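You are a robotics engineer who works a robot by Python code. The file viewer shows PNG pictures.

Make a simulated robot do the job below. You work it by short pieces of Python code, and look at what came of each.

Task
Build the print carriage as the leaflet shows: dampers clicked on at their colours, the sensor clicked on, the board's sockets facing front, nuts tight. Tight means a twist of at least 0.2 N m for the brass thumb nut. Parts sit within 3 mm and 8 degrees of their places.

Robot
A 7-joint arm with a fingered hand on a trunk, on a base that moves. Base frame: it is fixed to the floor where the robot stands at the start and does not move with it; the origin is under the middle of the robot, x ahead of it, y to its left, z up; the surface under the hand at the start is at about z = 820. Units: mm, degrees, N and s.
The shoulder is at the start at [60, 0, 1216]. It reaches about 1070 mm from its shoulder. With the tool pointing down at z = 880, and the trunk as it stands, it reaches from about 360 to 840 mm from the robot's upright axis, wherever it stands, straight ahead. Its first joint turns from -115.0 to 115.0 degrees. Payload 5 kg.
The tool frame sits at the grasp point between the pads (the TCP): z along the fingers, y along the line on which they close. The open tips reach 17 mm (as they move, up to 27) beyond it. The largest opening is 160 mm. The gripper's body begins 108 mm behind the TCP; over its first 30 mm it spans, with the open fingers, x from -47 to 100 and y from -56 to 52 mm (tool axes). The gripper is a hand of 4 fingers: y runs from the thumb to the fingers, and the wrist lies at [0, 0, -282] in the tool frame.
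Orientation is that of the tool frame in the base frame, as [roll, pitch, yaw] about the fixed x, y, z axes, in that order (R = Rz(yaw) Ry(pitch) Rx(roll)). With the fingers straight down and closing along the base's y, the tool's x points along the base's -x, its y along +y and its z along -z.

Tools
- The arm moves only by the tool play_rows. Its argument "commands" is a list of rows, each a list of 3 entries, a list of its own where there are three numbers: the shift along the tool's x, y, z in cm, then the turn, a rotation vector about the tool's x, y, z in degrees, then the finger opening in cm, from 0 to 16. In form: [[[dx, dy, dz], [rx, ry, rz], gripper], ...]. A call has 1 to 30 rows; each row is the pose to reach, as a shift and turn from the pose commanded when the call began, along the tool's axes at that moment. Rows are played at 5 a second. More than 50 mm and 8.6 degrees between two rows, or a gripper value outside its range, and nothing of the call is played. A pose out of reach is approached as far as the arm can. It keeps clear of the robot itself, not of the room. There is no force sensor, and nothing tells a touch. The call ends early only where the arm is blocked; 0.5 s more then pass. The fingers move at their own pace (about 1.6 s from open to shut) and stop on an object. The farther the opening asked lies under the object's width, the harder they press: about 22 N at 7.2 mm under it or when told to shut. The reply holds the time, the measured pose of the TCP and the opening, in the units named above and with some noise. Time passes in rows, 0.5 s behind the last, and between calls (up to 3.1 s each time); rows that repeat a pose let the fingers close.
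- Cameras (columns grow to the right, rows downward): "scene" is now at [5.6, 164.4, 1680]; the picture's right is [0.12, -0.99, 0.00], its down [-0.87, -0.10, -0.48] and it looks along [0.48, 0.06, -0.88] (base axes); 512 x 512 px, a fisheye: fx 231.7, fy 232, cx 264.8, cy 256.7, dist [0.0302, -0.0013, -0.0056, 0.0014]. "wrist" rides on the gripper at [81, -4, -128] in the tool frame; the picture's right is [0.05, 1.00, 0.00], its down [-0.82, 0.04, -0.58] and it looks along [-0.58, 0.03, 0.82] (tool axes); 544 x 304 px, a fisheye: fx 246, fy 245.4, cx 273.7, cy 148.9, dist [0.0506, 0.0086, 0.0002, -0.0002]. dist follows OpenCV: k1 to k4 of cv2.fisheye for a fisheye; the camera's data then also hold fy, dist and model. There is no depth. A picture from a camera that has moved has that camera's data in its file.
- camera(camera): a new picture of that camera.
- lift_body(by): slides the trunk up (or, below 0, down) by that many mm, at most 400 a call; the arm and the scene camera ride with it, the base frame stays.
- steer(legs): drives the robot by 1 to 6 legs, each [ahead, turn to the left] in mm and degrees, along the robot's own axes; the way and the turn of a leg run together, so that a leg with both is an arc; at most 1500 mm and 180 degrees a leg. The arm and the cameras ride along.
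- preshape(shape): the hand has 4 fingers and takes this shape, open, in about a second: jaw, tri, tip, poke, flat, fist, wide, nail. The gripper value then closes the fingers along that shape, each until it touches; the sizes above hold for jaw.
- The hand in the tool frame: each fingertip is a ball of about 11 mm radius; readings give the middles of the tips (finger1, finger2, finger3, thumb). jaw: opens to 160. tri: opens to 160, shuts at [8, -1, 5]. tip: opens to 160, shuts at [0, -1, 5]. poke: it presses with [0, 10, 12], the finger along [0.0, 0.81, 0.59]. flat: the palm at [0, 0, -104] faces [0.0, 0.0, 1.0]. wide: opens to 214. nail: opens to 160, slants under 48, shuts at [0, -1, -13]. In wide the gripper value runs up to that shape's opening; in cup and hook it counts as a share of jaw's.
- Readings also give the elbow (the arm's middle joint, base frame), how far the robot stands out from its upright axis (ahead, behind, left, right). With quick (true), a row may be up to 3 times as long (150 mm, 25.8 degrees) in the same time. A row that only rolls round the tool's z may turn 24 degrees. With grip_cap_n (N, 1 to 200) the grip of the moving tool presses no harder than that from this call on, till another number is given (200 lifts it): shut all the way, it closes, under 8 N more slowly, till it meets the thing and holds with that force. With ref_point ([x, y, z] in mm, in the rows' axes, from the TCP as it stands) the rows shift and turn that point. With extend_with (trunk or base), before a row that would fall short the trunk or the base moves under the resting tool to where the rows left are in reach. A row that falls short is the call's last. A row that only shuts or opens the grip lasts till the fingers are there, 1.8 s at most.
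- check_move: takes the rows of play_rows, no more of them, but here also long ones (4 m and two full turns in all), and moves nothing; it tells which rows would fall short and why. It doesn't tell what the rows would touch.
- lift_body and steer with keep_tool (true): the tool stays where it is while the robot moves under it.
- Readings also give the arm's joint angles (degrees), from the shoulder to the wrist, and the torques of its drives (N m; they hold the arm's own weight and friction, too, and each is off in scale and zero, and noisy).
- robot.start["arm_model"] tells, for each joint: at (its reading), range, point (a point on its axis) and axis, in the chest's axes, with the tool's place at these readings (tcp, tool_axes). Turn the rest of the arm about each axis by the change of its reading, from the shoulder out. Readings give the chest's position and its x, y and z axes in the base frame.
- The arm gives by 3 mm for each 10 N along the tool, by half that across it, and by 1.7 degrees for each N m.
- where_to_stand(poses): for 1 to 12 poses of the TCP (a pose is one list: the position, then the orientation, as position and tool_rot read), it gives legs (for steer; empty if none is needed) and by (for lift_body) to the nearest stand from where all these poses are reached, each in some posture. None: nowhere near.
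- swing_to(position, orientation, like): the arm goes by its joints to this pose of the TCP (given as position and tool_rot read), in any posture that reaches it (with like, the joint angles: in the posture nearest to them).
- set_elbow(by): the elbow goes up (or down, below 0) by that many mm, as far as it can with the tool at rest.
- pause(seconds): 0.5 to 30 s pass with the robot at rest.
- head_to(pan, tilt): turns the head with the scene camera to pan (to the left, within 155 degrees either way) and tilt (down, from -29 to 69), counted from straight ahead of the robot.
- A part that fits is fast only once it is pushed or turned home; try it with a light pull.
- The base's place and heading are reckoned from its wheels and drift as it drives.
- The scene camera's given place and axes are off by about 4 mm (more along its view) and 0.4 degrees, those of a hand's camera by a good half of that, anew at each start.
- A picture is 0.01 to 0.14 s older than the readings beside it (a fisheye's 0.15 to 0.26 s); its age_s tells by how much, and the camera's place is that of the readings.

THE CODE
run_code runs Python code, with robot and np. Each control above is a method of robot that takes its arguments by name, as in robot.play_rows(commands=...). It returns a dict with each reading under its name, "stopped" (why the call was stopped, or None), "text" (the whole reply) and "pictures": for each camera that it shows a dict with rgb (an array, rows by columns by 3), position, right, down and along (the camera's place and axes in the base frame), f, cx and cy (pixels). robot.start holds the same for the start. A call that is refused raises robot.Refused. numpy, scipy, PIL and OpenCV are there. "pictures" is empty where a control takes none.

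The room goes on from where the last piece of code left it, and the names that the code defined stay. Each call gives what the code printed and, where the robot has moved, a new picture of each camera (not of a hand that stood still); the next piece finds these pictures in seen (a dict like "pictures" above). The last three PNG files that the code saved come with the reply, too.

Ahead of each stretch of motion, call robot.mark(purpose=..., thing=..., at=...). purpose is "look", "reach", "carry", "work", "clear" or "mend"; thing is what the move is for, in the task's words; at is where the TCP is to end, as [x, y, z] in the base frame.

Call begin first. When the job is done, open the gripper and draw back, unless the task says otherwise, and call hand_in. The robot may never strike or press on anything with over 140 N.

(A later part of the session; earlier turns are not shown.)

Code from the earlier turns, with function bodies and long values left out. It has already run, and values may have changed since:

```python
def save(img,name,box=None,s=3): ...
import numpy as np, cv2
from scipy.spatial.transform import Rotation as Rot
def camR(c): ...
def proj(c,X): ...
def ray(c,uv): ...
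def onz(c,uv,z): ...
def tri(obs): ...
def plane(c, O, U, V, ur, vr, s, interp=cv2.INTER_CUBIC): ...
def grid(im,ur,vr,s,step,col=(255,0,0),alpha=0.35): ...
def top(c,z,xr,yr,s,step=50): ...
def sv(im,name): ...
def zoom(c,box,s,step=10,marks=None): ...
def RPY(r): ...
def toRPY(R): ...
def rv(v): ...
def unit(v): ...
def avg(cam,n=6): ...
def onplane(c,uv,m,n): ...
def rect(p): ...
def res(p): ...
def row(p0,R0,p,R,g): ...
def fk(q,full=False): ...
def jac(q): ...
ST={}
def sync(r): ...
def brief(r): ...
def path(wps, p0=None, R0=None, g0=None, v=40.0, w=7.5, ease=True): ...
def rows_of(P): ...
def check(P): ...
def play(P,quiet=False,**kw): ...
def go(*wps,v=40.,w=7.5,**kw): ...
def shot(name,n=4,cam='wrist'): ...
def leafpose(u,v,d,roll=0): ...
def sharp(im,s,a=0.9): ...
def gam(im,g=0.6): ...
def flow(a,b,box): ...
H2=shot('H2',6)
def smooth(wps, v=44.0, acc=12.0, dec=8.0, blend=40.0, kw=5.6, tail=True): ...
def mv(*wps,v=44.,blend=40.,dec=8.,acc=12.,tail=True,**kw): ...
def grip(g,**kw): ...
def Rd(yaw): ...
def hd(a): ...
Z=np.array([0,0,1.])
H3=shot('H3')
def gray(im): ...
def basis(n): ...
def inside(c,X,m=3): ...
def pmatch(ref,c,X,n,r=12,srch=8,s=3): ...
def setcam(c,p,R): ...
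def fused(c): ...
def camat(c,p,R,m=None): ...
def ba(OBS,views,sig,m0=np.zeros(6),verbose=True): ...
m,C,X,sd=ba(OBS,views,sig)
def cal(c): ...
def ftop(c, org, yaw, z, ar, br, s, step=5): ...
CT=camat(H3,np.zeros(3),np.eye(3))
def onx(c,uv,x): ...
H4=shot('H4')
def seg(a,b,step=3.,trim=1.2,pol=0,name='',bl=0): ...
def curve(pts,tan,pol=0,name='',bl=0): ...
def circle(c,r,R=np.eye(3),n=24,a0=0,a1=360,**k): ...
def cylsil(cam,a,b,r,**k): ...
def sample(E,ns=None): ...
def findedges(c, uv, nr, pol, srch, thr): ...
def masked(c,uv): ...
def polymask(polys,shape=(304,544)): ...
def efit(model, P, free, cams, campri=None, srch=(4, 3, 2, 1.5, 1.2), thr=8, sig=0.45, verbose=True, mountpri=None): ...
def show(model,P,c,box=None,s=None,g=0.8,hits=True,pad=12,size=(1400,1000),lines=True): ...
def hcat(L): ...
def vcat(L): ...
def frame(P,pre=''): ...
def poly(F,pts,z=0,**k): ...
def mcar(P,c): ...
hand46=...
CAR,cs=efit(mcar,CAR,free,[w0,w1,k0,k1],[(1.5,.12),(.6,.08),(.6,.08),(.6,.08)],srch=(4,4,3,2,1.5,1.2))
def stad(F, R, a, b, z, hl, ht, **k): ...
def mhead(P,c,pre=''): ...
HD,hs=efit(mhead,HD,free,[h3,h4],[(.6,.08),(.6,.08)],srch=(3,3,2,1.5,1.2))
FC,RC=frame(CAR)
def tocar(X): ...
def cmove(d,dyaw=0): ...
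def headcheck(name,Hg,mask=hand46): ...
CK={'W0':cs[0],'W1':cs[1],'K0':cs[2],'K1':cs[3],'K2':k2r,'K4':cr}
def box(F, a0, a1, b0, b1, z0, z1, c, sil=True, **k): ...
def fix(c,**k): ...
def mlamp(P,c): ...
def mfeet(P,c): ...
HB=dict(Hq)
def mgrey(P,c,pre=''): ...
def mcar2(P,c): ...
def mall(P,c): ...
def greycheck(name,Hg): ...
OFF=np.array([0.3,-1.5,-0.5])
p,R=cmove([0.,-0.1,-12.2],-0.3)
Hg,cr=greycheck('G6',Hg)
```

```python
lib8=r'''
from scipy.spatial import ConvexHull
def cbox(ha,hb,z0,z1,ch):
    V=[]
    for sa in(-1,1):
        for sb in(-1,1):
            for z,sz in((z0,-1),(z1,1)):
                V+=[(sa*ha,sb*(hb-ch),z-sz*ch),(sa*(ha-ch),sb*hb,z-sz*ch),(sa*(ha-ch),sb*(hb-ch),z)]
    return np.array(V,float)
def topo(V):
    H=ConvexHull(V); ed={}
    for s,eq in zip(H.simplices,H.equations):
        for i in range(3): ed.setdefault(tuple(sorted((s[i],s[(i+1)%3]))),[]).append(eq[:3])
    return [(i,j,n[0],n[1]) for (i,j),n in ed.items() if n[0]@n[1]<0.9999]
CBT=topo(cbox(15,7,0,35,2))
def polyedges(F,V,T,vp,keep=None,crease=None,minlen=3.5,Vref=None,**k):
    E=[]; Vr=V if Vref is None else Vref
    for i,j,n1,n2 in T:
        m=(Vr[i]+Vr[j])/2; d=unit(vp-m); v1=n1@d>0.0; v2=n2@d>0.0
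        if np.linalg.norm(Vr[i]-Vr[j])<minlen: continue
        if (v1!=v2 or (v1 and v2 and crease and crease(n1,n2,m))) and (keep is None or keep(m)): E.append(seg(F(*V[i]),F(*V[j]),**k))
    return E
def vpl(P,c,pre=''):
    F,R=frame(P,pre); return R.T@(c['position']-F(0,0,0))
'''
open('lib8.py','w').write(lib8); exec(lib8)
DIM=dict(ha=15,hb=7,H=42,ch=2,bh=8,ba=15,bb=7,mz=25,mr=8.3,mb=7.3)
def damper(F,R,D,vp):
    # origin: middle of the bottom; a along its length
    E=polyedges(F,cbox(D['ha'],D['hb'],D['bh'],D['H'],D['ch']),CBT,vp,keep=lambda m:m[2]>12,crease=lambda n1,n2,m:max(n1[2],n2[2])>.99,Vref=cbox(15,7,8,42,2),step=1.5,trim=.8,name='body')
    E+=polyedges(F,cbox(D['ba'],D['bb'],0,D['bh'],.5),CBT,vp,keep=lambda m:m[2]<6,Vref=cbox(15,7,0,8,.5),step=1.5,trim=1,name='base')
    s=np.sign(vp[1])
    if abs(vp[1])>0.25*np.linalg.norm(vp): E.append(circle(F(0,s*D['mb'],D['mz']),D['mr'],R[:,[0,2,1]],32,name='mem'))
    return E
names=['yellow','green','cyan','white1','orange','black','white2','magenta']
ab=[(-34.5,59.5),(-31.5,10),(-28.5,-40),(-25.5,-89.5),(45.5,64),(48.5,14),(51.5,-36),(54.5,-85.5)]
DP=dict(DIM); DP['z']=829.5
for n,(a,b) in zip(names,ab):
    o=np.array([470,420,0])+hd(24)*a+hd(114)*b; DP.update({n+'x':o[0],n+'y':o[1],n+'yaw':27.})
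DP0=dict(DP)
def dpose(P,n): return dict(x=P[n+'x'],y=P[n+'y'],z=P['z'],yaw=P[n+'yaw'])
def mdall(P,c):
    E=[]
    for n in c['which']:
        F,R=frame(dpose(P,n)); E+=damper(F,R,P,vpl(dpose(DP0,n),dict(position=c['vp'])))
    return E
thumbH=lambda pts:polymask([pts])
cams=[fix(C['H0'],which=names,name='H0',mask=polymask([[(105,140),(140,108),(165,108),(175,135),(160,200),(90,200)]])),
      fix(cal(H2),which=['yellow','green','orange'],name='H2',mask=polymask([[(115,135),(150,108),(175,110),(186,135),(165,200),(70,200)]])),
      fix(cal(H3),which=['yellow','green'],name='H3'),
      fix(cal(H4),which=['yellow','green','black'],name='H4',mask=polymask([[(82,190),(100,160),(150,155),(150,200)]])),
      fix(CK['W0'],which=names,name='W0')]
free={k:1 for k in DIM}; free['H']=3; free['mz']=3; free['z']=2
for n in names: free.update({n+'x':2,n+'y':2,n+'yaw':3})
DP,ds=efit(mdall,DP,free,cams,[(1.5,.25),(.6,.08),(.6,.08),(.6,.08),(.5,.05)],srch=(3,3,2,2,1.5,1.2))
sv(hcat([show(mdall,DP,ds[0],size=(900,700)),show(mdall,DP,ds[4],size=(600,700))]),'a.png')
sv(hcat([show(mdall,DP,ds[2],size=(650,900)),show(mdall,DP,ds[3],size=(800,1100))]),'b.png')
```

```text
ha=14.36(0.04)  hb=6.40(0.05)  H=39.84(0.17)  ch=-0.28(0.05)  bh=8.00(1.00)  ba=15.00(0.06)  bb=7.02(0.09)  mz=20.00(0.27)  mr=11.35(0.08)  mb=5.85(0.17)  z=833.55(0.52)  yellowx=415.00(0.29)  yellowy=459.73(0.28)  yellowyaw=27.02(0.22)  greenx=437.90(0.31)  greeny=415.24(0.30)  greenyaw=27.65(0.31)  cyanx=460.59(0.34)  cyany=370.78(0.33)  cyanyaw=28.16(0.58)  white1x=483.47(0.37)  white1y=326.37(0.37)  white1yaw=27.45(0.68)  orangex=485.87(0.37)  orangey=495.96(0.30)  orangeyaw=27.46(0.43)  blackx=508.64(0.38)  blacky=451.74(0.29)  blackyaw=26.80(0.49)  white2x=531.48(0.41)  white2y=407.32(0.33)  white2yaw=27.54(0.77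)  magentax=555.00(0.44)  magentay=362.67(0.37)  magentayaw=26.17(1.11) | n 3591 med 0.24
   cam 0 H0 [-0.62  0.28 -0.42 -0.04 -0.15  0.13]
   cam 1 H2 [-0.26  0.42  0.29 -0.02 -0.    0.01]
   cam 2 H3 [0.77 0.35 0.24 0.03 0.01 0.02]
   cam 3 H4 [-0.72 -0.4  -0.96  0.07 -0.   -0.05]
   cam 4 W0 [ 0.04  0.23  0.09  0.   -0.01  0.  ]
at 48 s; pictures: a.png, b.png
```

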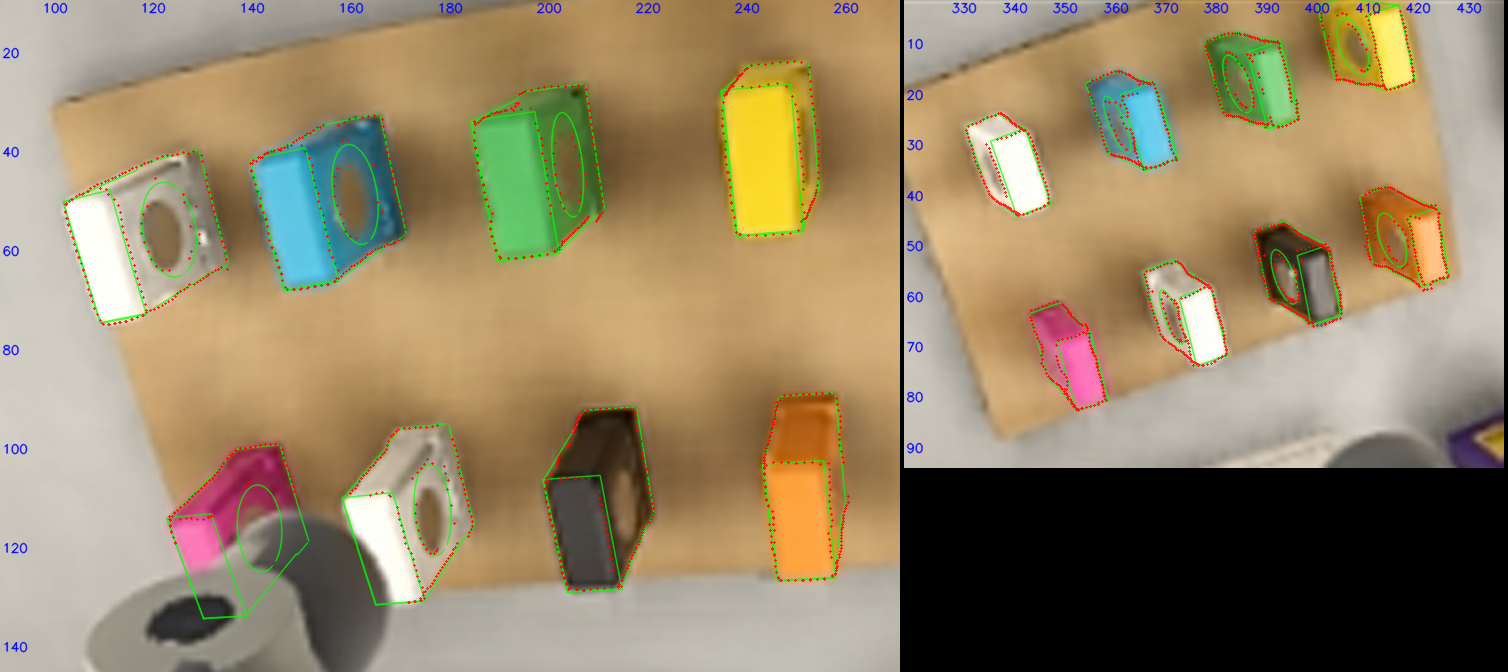

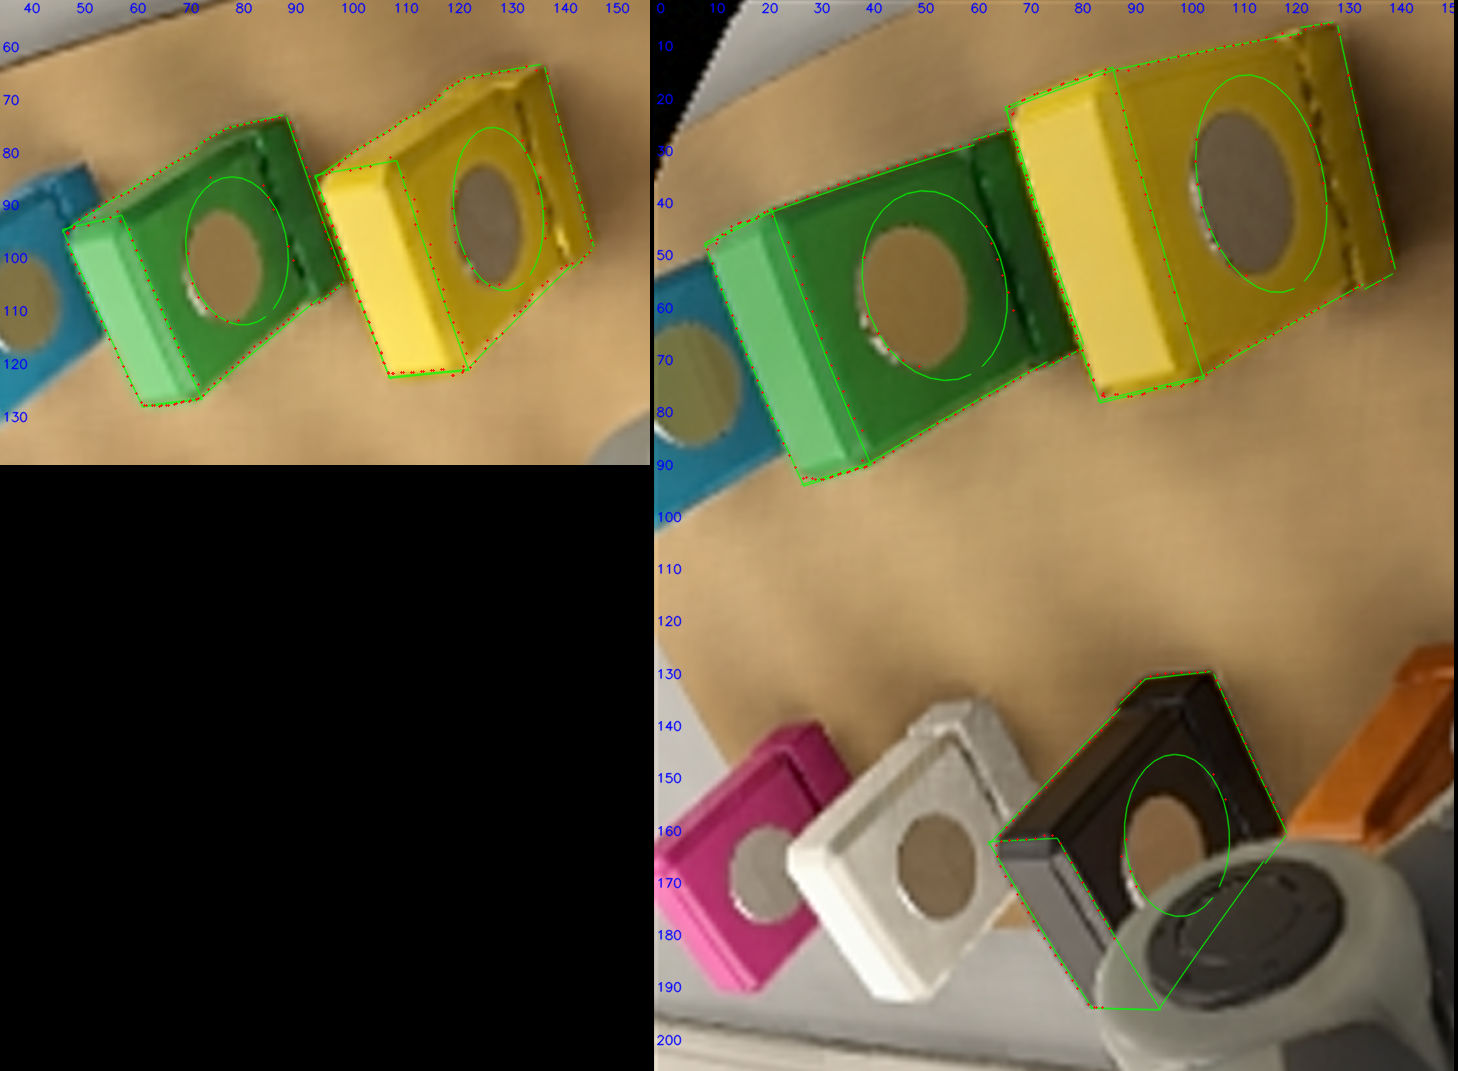

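```python
def damper(F,R,D,vp,crease=False):
    E=polyedges(F,cbox(D['ha'],D['hb'],D['bh'],D['H'],D['ch']),CBT,vp,keep=lambda m:m[2]>12,crease=(lambda n1,n2,m:max(n1[2],n2[2])>.99) if crease else None,Vref=cbox(15,7,8,42,2),step=1.5,trim=.8,name='body')
    E+=polyedges(F,cbox(D['ba'],D['bb'],0,D['bh'],.5),CBT,vp,keep=lambda m:m[2]<6,Vref=cbox(15,7,0,8,.5),step=1.5,trim=1,name='base')
    s=np.sign(vp[1])
    if abs(vp[1])>0.35*np.linalg.norm(vp): E.append(circle(F(0,s*D['mb'],D['mz']),D['mr'],R[:,[0,2,1]],32,name='mem'))
    return E
DP.update(ha=15,hb=7,H=41,ch=2,bh=8,mz=22,mr=8.4,mb=7.2,z=833); DP0=dict(DP)
fr=dict(free); fr['ch']=.01; fr['bh']=.01; fr['mr']=.3; fr['mb']=.3
DP,ds=efit(mdall,DP,fr,cams,[(1.5,.25),(.6,.08),(.6,.08),(.6,.08),(.5,.05)],srch=(2.5,2,1.5,1.2))
sv(hcat([show(mdall,DP,ds[2],size=(650,900)),show(mdall,DP,ds[3],size=(800,1100))]),'b.png')
```

```text
ha=14.81(0.04)  hb=6.86(0.07)  H=41.73(0.19)  ch=2.00(0.01)  bh=8.00(0.01)  ba=14.99(0.06)  bb=7.05(0.10)  mz=25.78(0.22)  mr=8.22(0.05)  mb=7.27(0.13)  z=833.41(0.53)  yellowx=415.18(0.29)  yellowy=459.47(0.29)  yellowyaw=27.11(0.27)  greenx=437.97(0.31)  greeny=415.09(0.31)  greenyaw=27.22(0.38)  cyanx=460.64(0.35)  cyany=370.52(0.34)  cyanyaw=27.93(0.82)  white1x=483.46(0.38)  white1y=326.06(0.39)  white1yaw=27.21(0.83)  orangex=486.09(0.39)  orangey=495.85(0.31)  orangeyaw=27.87(0.56)  blackx=508.88(0.40)  blacky=451.44(0.30)  blackyaw=27.30(0.53)  white2x=531.66(0.43)  white2y=406.85(0.34)  white2yaw=27.48(0.95)  magentax=554.71(0.46)  magentay=362.39(0.39)  magentayaw=26.55(1.34) | n 2489 med 0.15
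   cam 0 H0 [-0.1  -0.26 -0.16  0.06 -0.07  0.04]
   cam 1 H2 [-0.03  0.18  0.12 -0.   -0.   -0.01]
   cam 2 H3 [ 0.71  0.32  0.42 -0.01 -0.01  0.01]
   cam 3 H4 [-0.91 -0.29 -0.5   0.02 -0.02 -0.  ]
   cam 4 W0 [ 0.14  0.01 -0.04 -0.01 -0.01 -0.  ]
at 48 s; pictures: b.png
```

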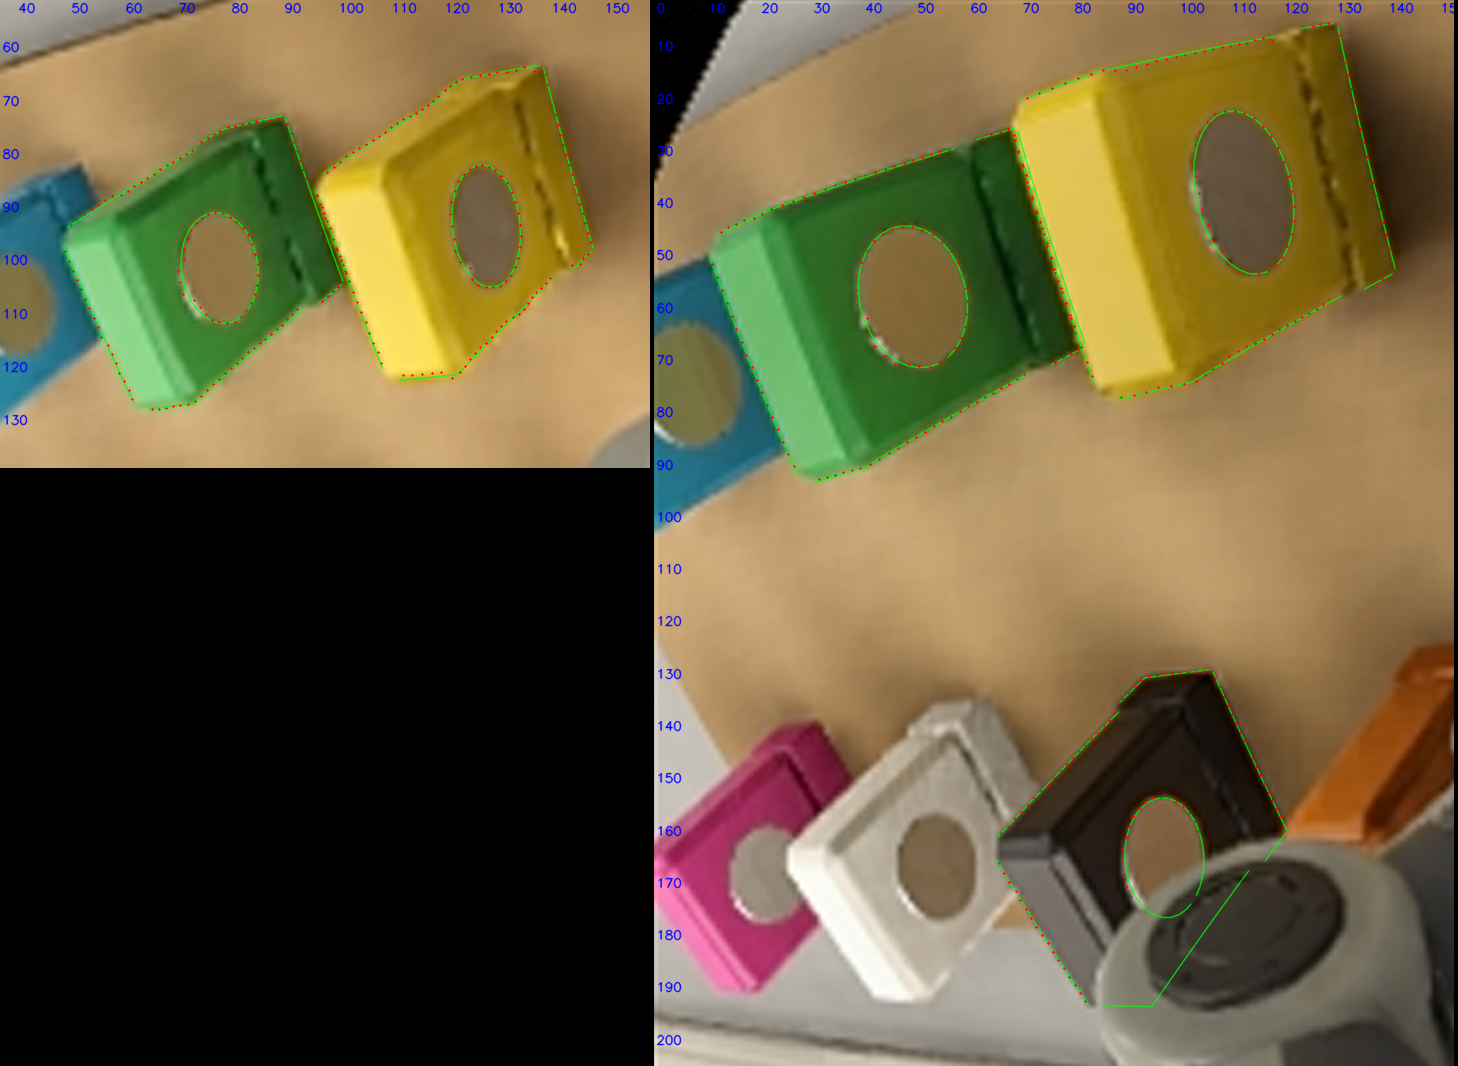

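```python
DIM.update(ha=14.9,hb=6.95,H=42,ch=2,bh=8,ba=15,bb=7,mz=26,mr=8.25,mb=7.3)
robot.mark(purpose='clear',thing='grey print head',at=(ST['p']+Z*105).tolist())
r=grip(52)
CO=RC@np.array([0.8,2.6,0.8])   # command minus model frame
yp=np.array([DP['yellowx'],DP['yellowy'],833])
robot.mark(purpose='reach',thing='yellow damper',at=(yp+Z*31).tolist())
RT=Rd(27.1-90)
P=smooth([(ST['p']+Z*110,None,52,None,45),([430,300,985],RT,120,None,80),(yp+CO+Z*110,RT,160)]); print(check(P))
r=play(P)
r=robot.preshape(shape='tip'); print(r['text']); ST['r']=r; ST['g']=160.
D0=shot('D0'); S4=shot('S4',4,'scene')
sv(zoom(D0,(0,0,544,304),2.8,0),'a.png')
sv(zoom(S4,(130,200,290,340),7,0),'b.png')
```

```text
t 49.0 pos [500.4, -87.1, 877.4] rot [179.9, 0.2, 114.3] grip 50.1 stopped None
   q [-9.7, 32.2, -9.0, 131.8, 11.5, 19.5, -55.0] tau [-0.49, -20.03, -0.73, -5.05, -0.06, -0.79, 0.13] trunk [-825.0, 165.0]
   err [-0.17 -0.34  0.74] rot err [-0.14 -0.17 -0.07]
every row is in reach

t 53.7 pos [416.2, 463.2, 943.5] rot [-180.0, 0.1, 117.1] grip 159.9 stopped None
   q [-73.6, 38.7, -4.3, 100.1, -8.7, 48.3, 15.5] tau [-0.69, -25.76, -1.25, -8.98, -0.07, -0.31, 0.05] trunk [-825.0, 165.0]
   err [ 1.35  1.03 -0.3 ] rot err [-0.09 -0.05 -0.  ]
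clock: 54.6
position: [416.3, 463.0, 943.5]
tool_rot: [-180.0, 0.1, 117.1]
grip_width: 160.0
shape: tip
fingertips: [[30.0, 123.0, -13.4], [-0.8, 89.6, 5.9], [-30.1, 122.3, -12.2], [0.1, -92.4, 3.8]]
joint angles: [-73.6, 38.7, -4.3, 100.1, -8.7, 48.2, 15.5]
joint torques: [-0.65, -26.31, -0.36, -8.66, -0.19, -0.4, 0.08]
elbow: [254.1, 223.6, 1496.0]
trunk travel left (down, up): [-825.0, 165.0]
robot x, y, heading: [61.0, -2.9, -12.0]
stands out: [381.0, 302.0, 647.0, 345.0]
chest position: [61.8, -2.1, 1217.0]
chest axes: [[0.9779, -0.2093, 0.0], [0.2093, 0.9779, -0.0003], [0.0001, 0.0003, 1.0]]
head pan, tilt: [6.6, 61.1]
at 55 s; pictures: scene, wrist, a.png, b.png
```

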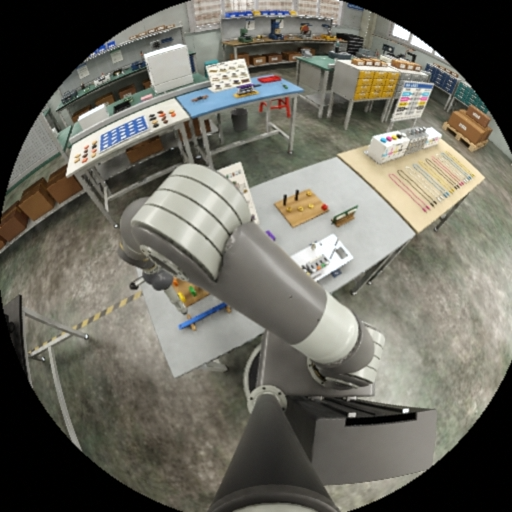

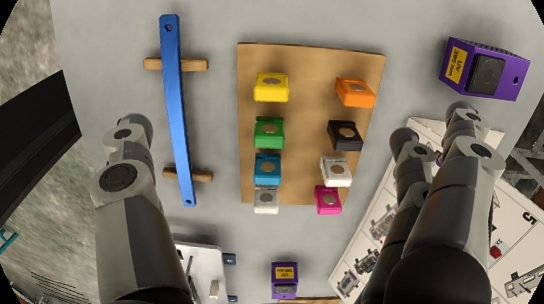

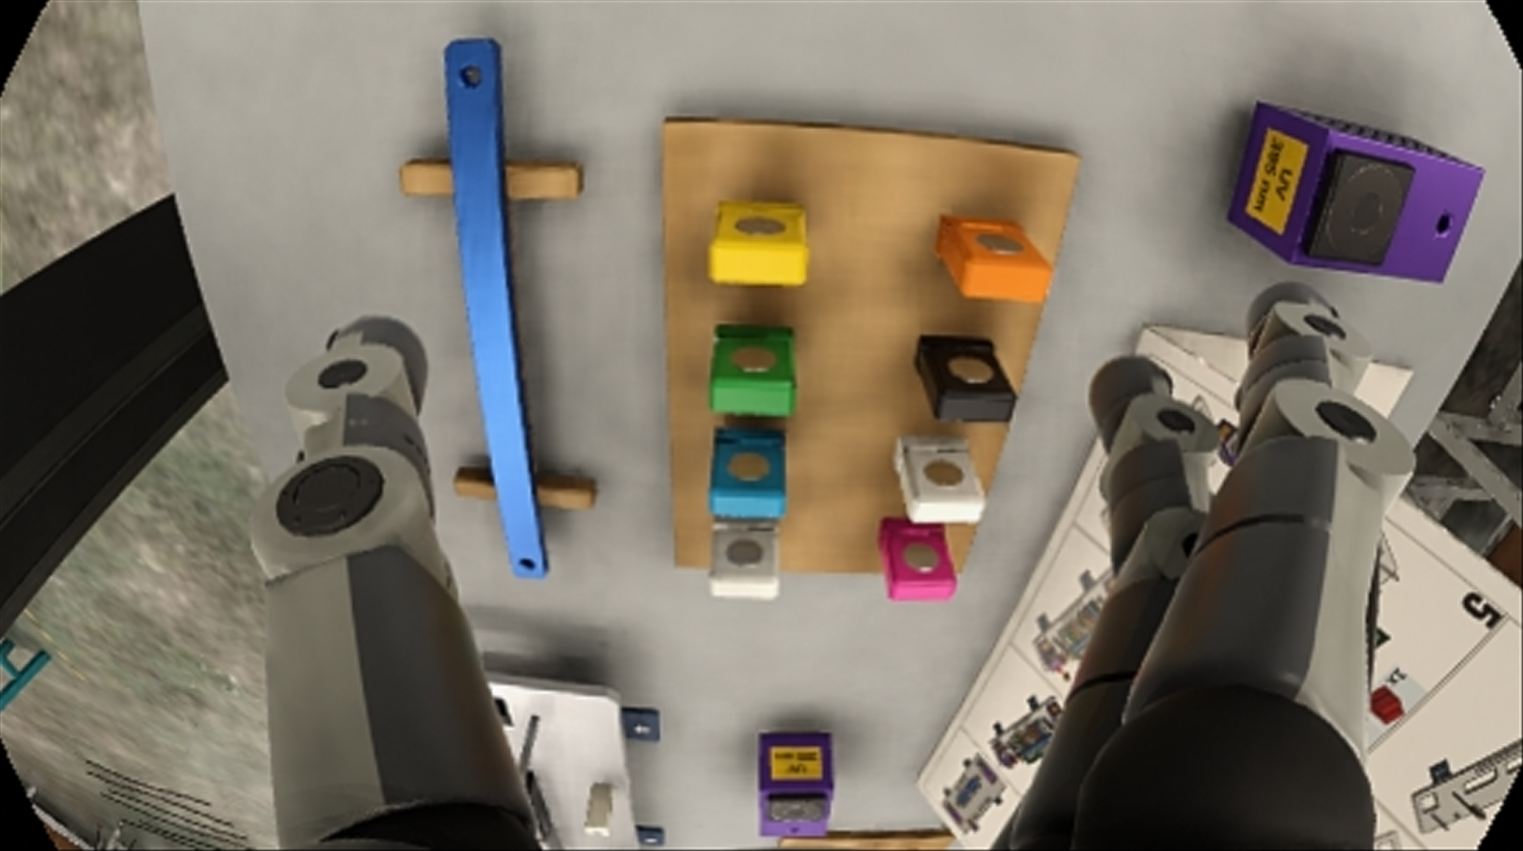

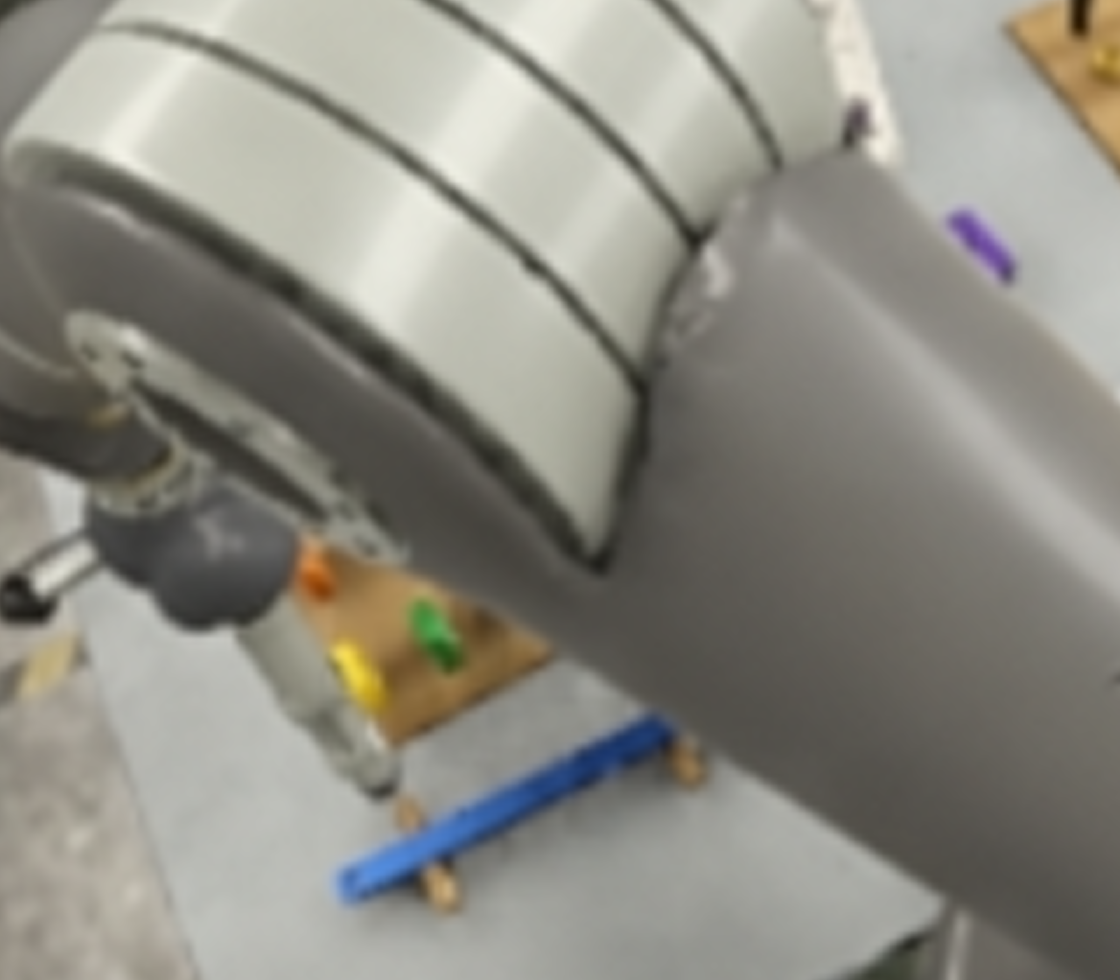

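```python
DP.update(DIM); 
for n in names: DP[n+'yaw']=27.2
DP0=dict(DP)
d0=fix(cal(D0),which=names,name='D0')
_,(d0r,)=efit(mdall,DP,{},[d0],[(3,.15)],srch=(4,3,2,1.5,1.2))
sv(show(mdall,DP,d0r),'a.png')
co=ST['p']-d0r['fp']; print('cmd-model',co,Rot.from_matrix(d0r['fR']@ST['R'].T).as_rotvec(degrees=True))
def mdam(P,c):
    F,R=frame(P); return damper(F,R,DIM,c['vl'])
def damfit(c,P,tilt=0,verbose=True,pr=(3,3,2),srch=(3,2,1.5,1.2),mask=None):
    c=fix(c,vl=vpl(P,c),mask=mask); fr=dict(x=pr[0],y=pr[0],z=pr[1],yaw=pr[2])
    if tilt: fr.update(rx=tilt,ry=tilt)
    P=dict(P); P.setdefault('rx',0); P.setdefault('ry',0)
    Q,(cc,)=efit(mdam,P,fr,[c],srch=srch,verbose=verbose); return Q,cc
def intool(P,c):
    F,R=frame(P); return c['fR'].T@(F(0,0,0)-c['fp']),c['fR'].T@R
def fromtool(t,Rt,c):
    o=c['fp']+c['fR']@t; R=c['fR']@Rt; yaw=np.degrees(np.arctan2(R[1,0],R[0,0])); w=Rot.from_matrix(R@rv([0,0,-yaw])).as_rotvec(degrees=True)
    return dict(x=o[0],y=o[1],z=o[2],yaw=yaw+w[2],rx=w[0],ry=w[1])
RT=Rd(27.2-90)
tg=np.array([DP['yellowx'],DP['yellowy'],DP['z']+29])+co+RT@np.array([0,1,0])
P=smooth([(tg+Z*45,RT,44,None,10),(tg,RT,44,14)]); P=[(p,R,44) for p,R,g in P]
print([np.round(p).tolist() for p,R,g in P])
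```

```text
| n 912 med 0.17
   cam 0 D0 [ 1.44 -1.49 -0.21 -0.14 -0.11  0.01]
cmd-model [-2.2   1.23  0.58] [-0.24 -0.17 -0.  ]
[[415.0, 462.0, 937.0], [414.0, 461.0, 919.0], [414.0, 461.0, 904.0], [414.0, 461.0, 891.0], [414.0, 461.0, 877.0], [414.0, 461.0, 867.0], [414.0, 461.0, 864.0], [414.0, 461.0, 863.0]]
at 55 s; pictures: a.png
```

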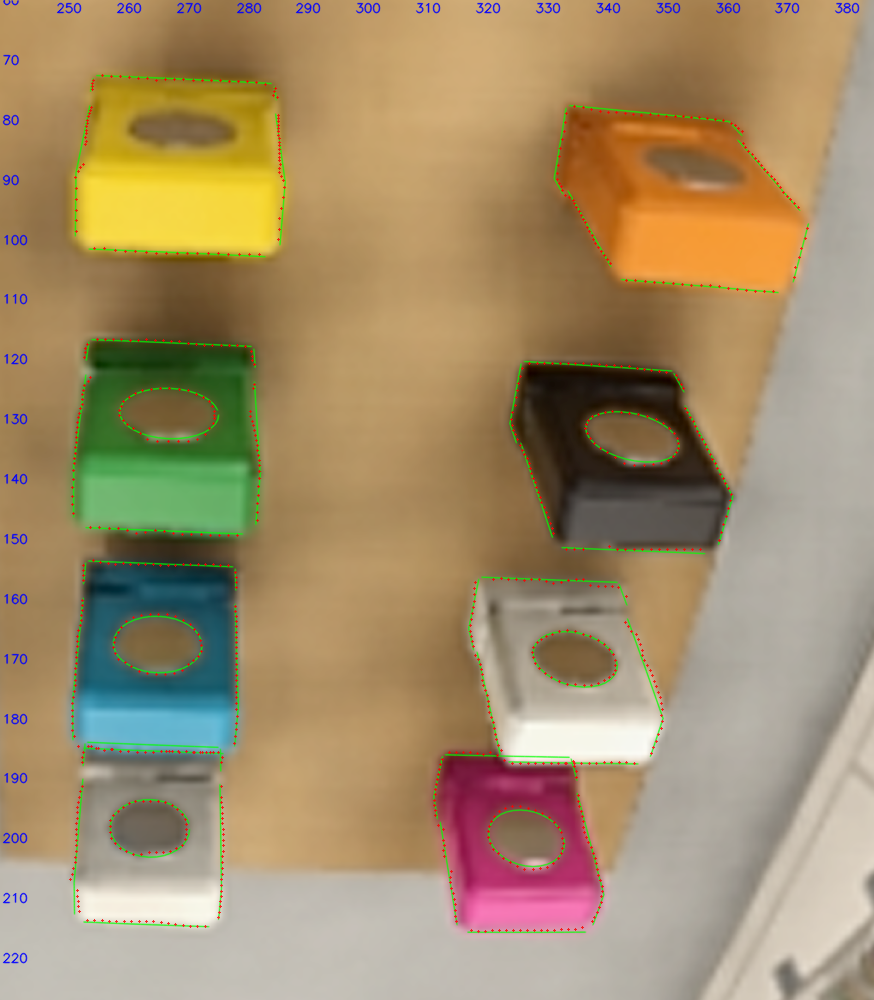

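```python
P=smooth([(tg+Z*42,RT,44,9,10),(tg,RT,44,14)]); P=[(p,R,44) for p,R,g in P]
r=play(P); print(r['fingertips'])
d1=cal(shot('D1'))
Y=dpose(DP,'yellow'); Y['x']+=co[0]; Y['y']+=co[1]
Y,cc=damfit(d1,Y); t,Rt=intool(Y,d1); print('in tool',t,Rot.from_matrix(Rt@(RT.T@rv([0,0,27.2])).T).as_rotvec(degrees=True))
sv(show(mdam,Y,cc,box=(190,60,370,200)),'a.png')
```

```text
t 57.1 pos [415.7, 459.7, 861.6] rot [-180.0, 0.1, 117.1] grip 45.4 stopped None
   q [-73.6, 47.2, -4.2, 99.6, -4.5, 38.9, 17.0] tau [-0.72, -27.44, -0.95, -7.43, -0.08, -0.45, 0.11] trunk [-825.0, 165.0]
   err [ 1.83 -1.45 -1.39] rot err [-0.09 -0.05 -0.1 ]
[[29.8, 124.0, -13.4], [0.6, 28.4, 6.4], [-29.8, 122.8, -12.7], [0.1, -38.1, 4.5]]
x=413.39(0.12)  y=460.87(0.19)  z=833.42(0.35)  yaw=27.50(0.46) | n 120 med 0.19
in tool [ 0.96 -0.79 28.79] [ 0.02  0.06 -0.42]
at 57 s; pictures: scene, wrist, a.png
```

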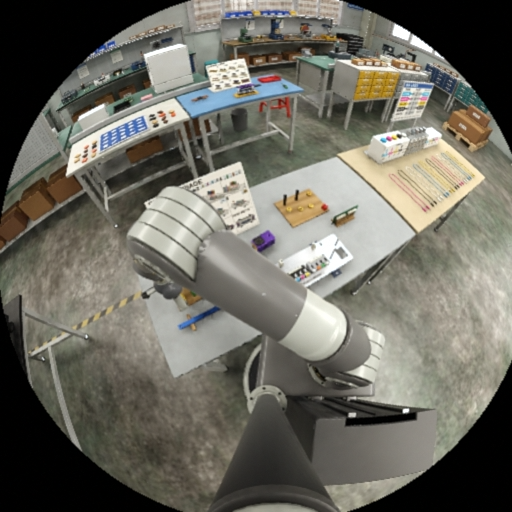

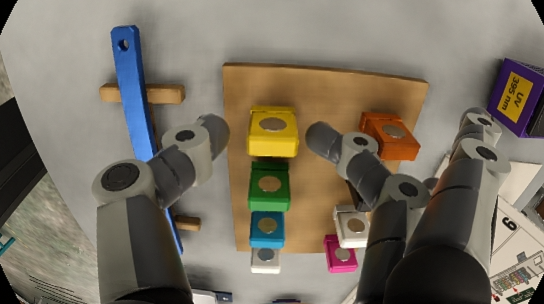

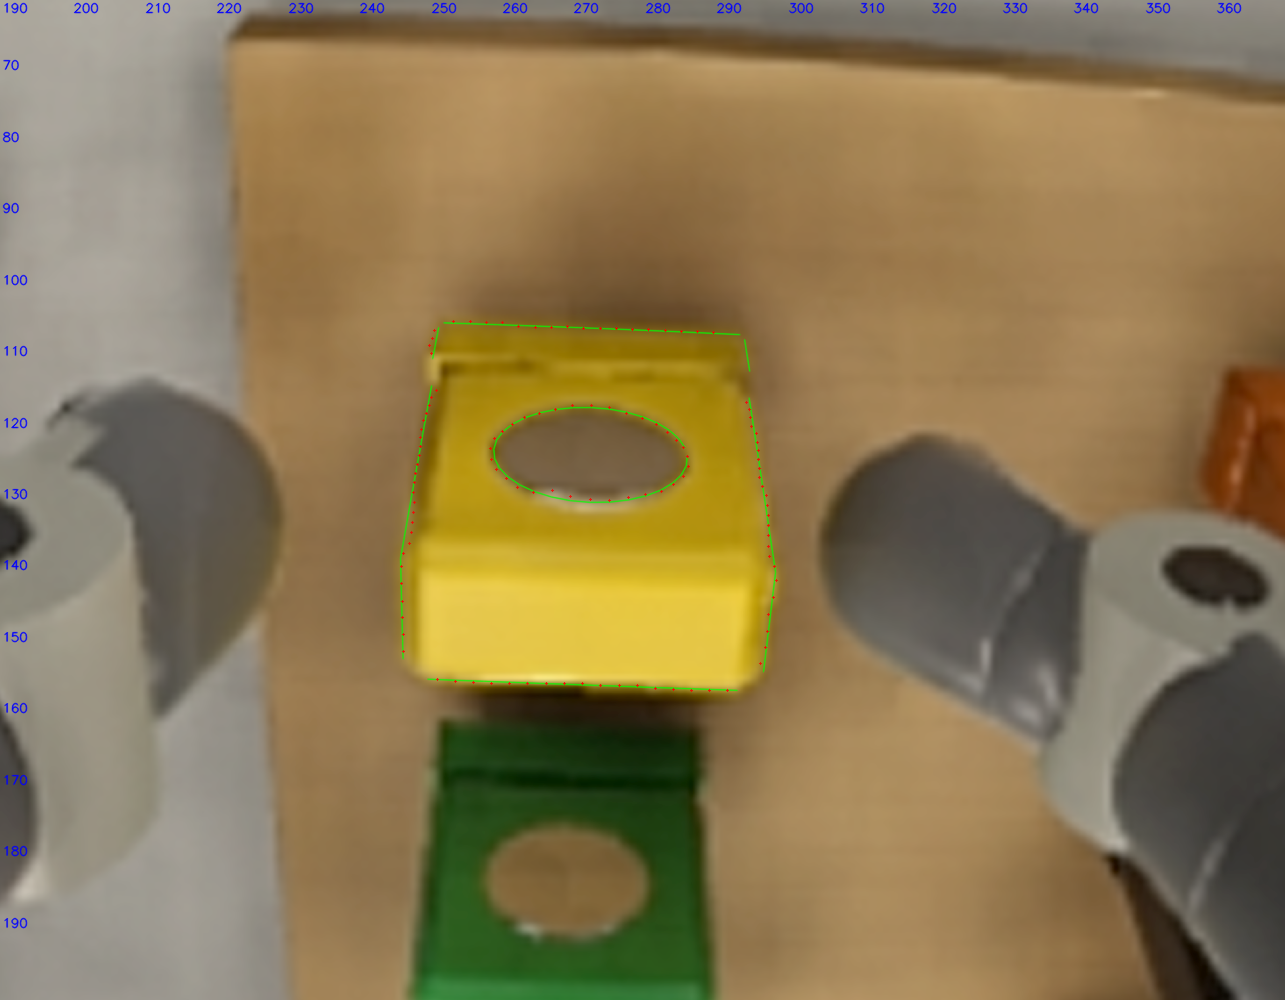

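```python
dd=fix(d1,which=['yellow','green','cyan','white1','white2','magenta'],name='D1')
_,(d1r,)=efit(mdall,DP,{},[dd],[(3,.15)],srch=(4,3,2,1.5,1.2))
d1r['which']=names
sv(show(mdall,DP,d1r,box=(210,80,440,290)),'a.png')
print('DIP',onx(CT,(358,142),11),'outer',onx(CT,(378,147),11),'PIP',onx(CT,(406,191),12))
```

```text
| n 641 med 0.18
   cam 0 D1 [ 1.83 -1.25  0.2  -0.16 -0.13 -0.01]
DIP [ 11.    46.52 -18.  ] outer [ 11.    57.36 -22.03] PIP [ 12.    58.5  -57.61]
at 57 s; pictures: a.png
```

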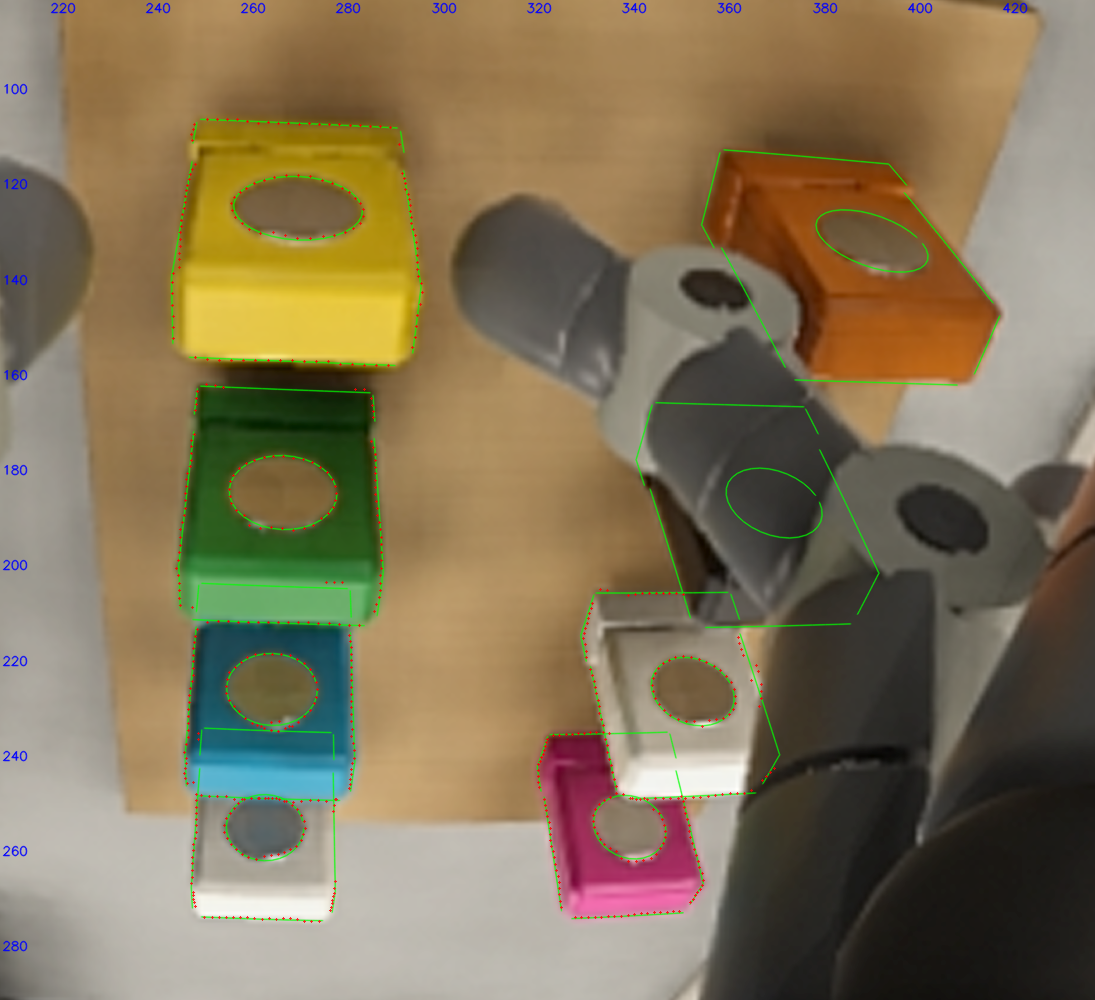

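```python
r=robot.pause(seconds=0.5); ST['r']=r; print(r['grip_width'],r['fingertips'])
d2=cal(shot('D2'))
Y,cc=damfit(d2,Y); t,Rt=intool(Y,d2); print('in tool',t)
sv(show(mdam,Y,cc,box=(190,60,370,200)),'a.png')
```

```text
43.7 [[29.8, 124.0, -13.4], [0.3, 31.3, 6.1], [-29.9, 124.2, -15.3], [0.1, -35.9, 4.1]]
x=413.06(0.13)  y=459.79(0.32)  z=833.56(0.52)  yaw=26.78(0.54) | n 74 med 0.16
in tool [ 0.24 -1.6  28.58]
at 58 s; pictures: scene, wrist, a.png
```

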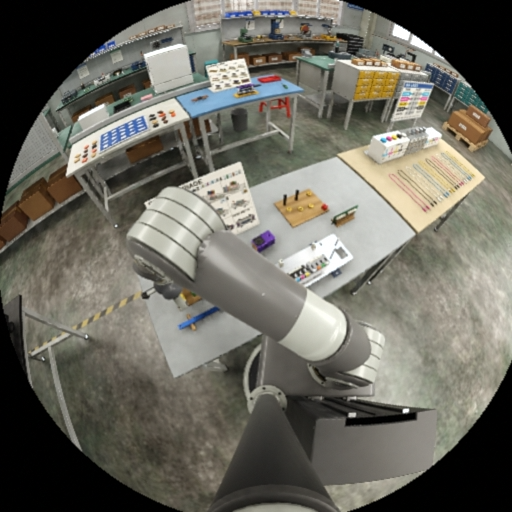

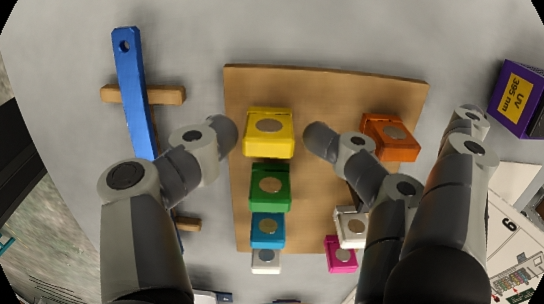

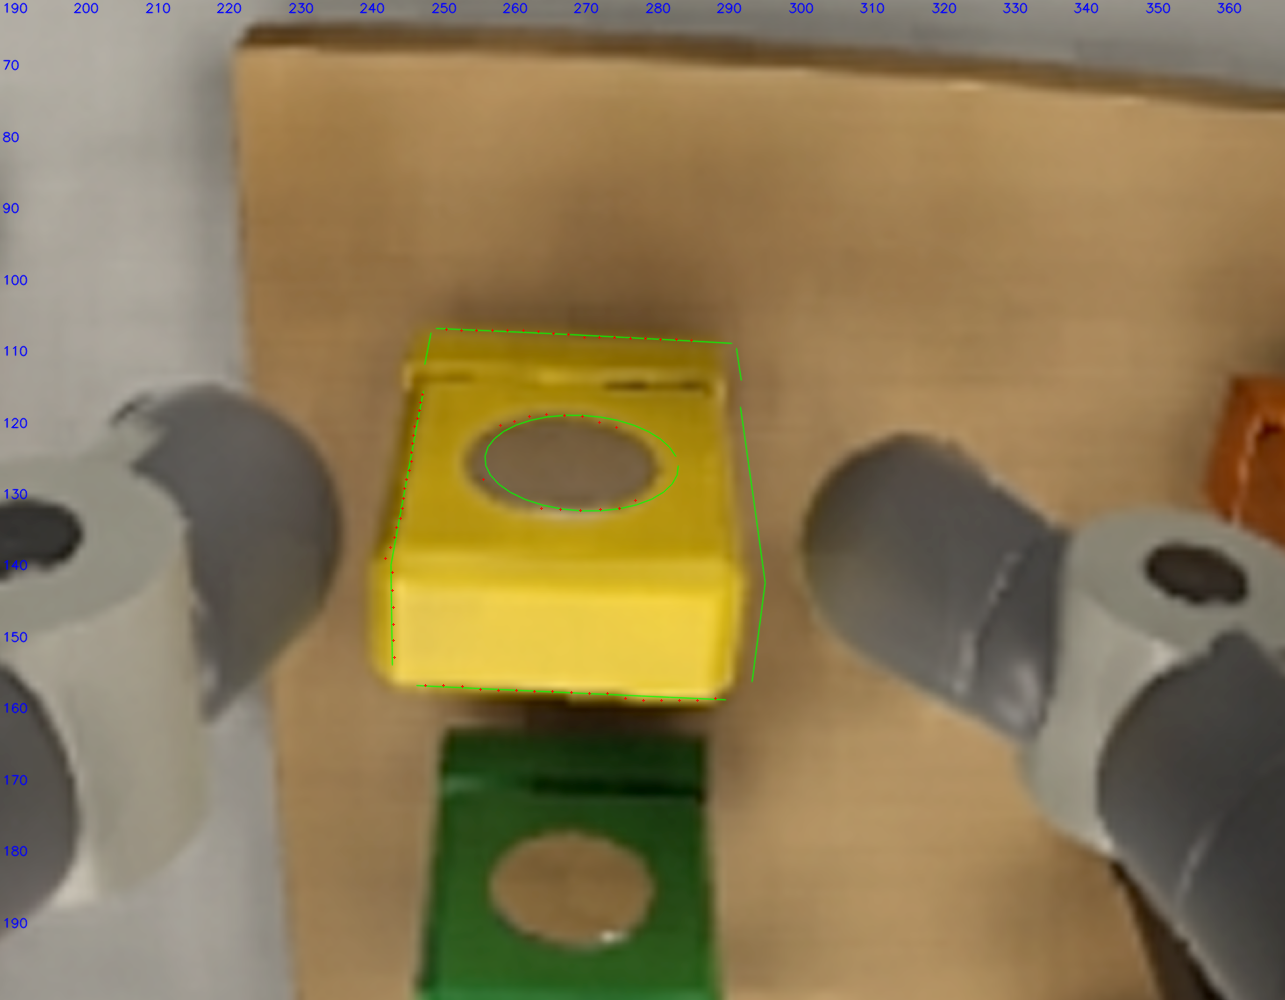

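```python
Y['x']-=1.8*hd(27)[0]; Y['y']-=1.8*hd(27)[1]
Y,cc=damfit(d2,Y); t,Rt=intool(Y,d2); print('before',t)
R_up=np.array([[0,1,0],[1,0,0],[0,0,-1.]])   # damper axes in the tool frame, upright
def rep(t,Rt): print('   in tool: bottom',t,'turn (tool axes)',Rot.from_matrix(Rt@R_up.T).as_rotvec(degrees=True))
rep(t,Rt)
r=play([(ST['p'],ST['R'],g) for g in (38,32,26,20,20)]); print(r['fingertips'])
d3=cal(shot('D3'))
Y3,cc=damfit(d3,Y,tilt=3,srch=(4,3,2,1.5,1.2)); t3,Rt3=intool(Y3,d3); rep(t3,Rt3)
sv(show(mdam,Y3,cc,box=(190,60,370,200)),'a.png')
```

```text
x=411.65(0.11)  y=458.97(0.19)  z=833.56(0.34)  yaw=26.42(0.48) | n 121 med 0.17
before [ 0.16 -3.23 28.58]
   in tool: bottom [ 0.16 -3.23 28.58] turn (tool axes) [0.02 0.06 0.66]
t 59.5 pos [415.8, 459.6, 861.5] rot [-180.0, 0.1, 117.1] grip 29.8 stopped None
   q [-73.6, 47.2, -4.2, 99.6, -4.5, 38.9, 17.0] tau [0.05, -27.23, -1.21, -7.52, -0.12, -0.37, 0.16] trunk [-825.0, 165.0]
   err [ 1.93 -1.55 -1.49] rot err [-0.09 -0.05 -0.1 ]
[[30.0, 98.0, 3.7], [-0.5, 21.1, 5.1], [-30.1, 107.9, -1.5], [1.1, -24.9, 3.2]]
x=413.04(0.20)  y=459.40(0.22)  z=833.77(0.46)  yaw=26.78(0.53)  rx=-0.50(0.31)  ry=1.37(0.34) | n 114 med 0.19
   in tool: bottom [-0.09 -1.79 28.37] turn (tool axes) [1.47 0.24 0.3 ]
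at 60 s; pictures: scene, wrist, a.png
```

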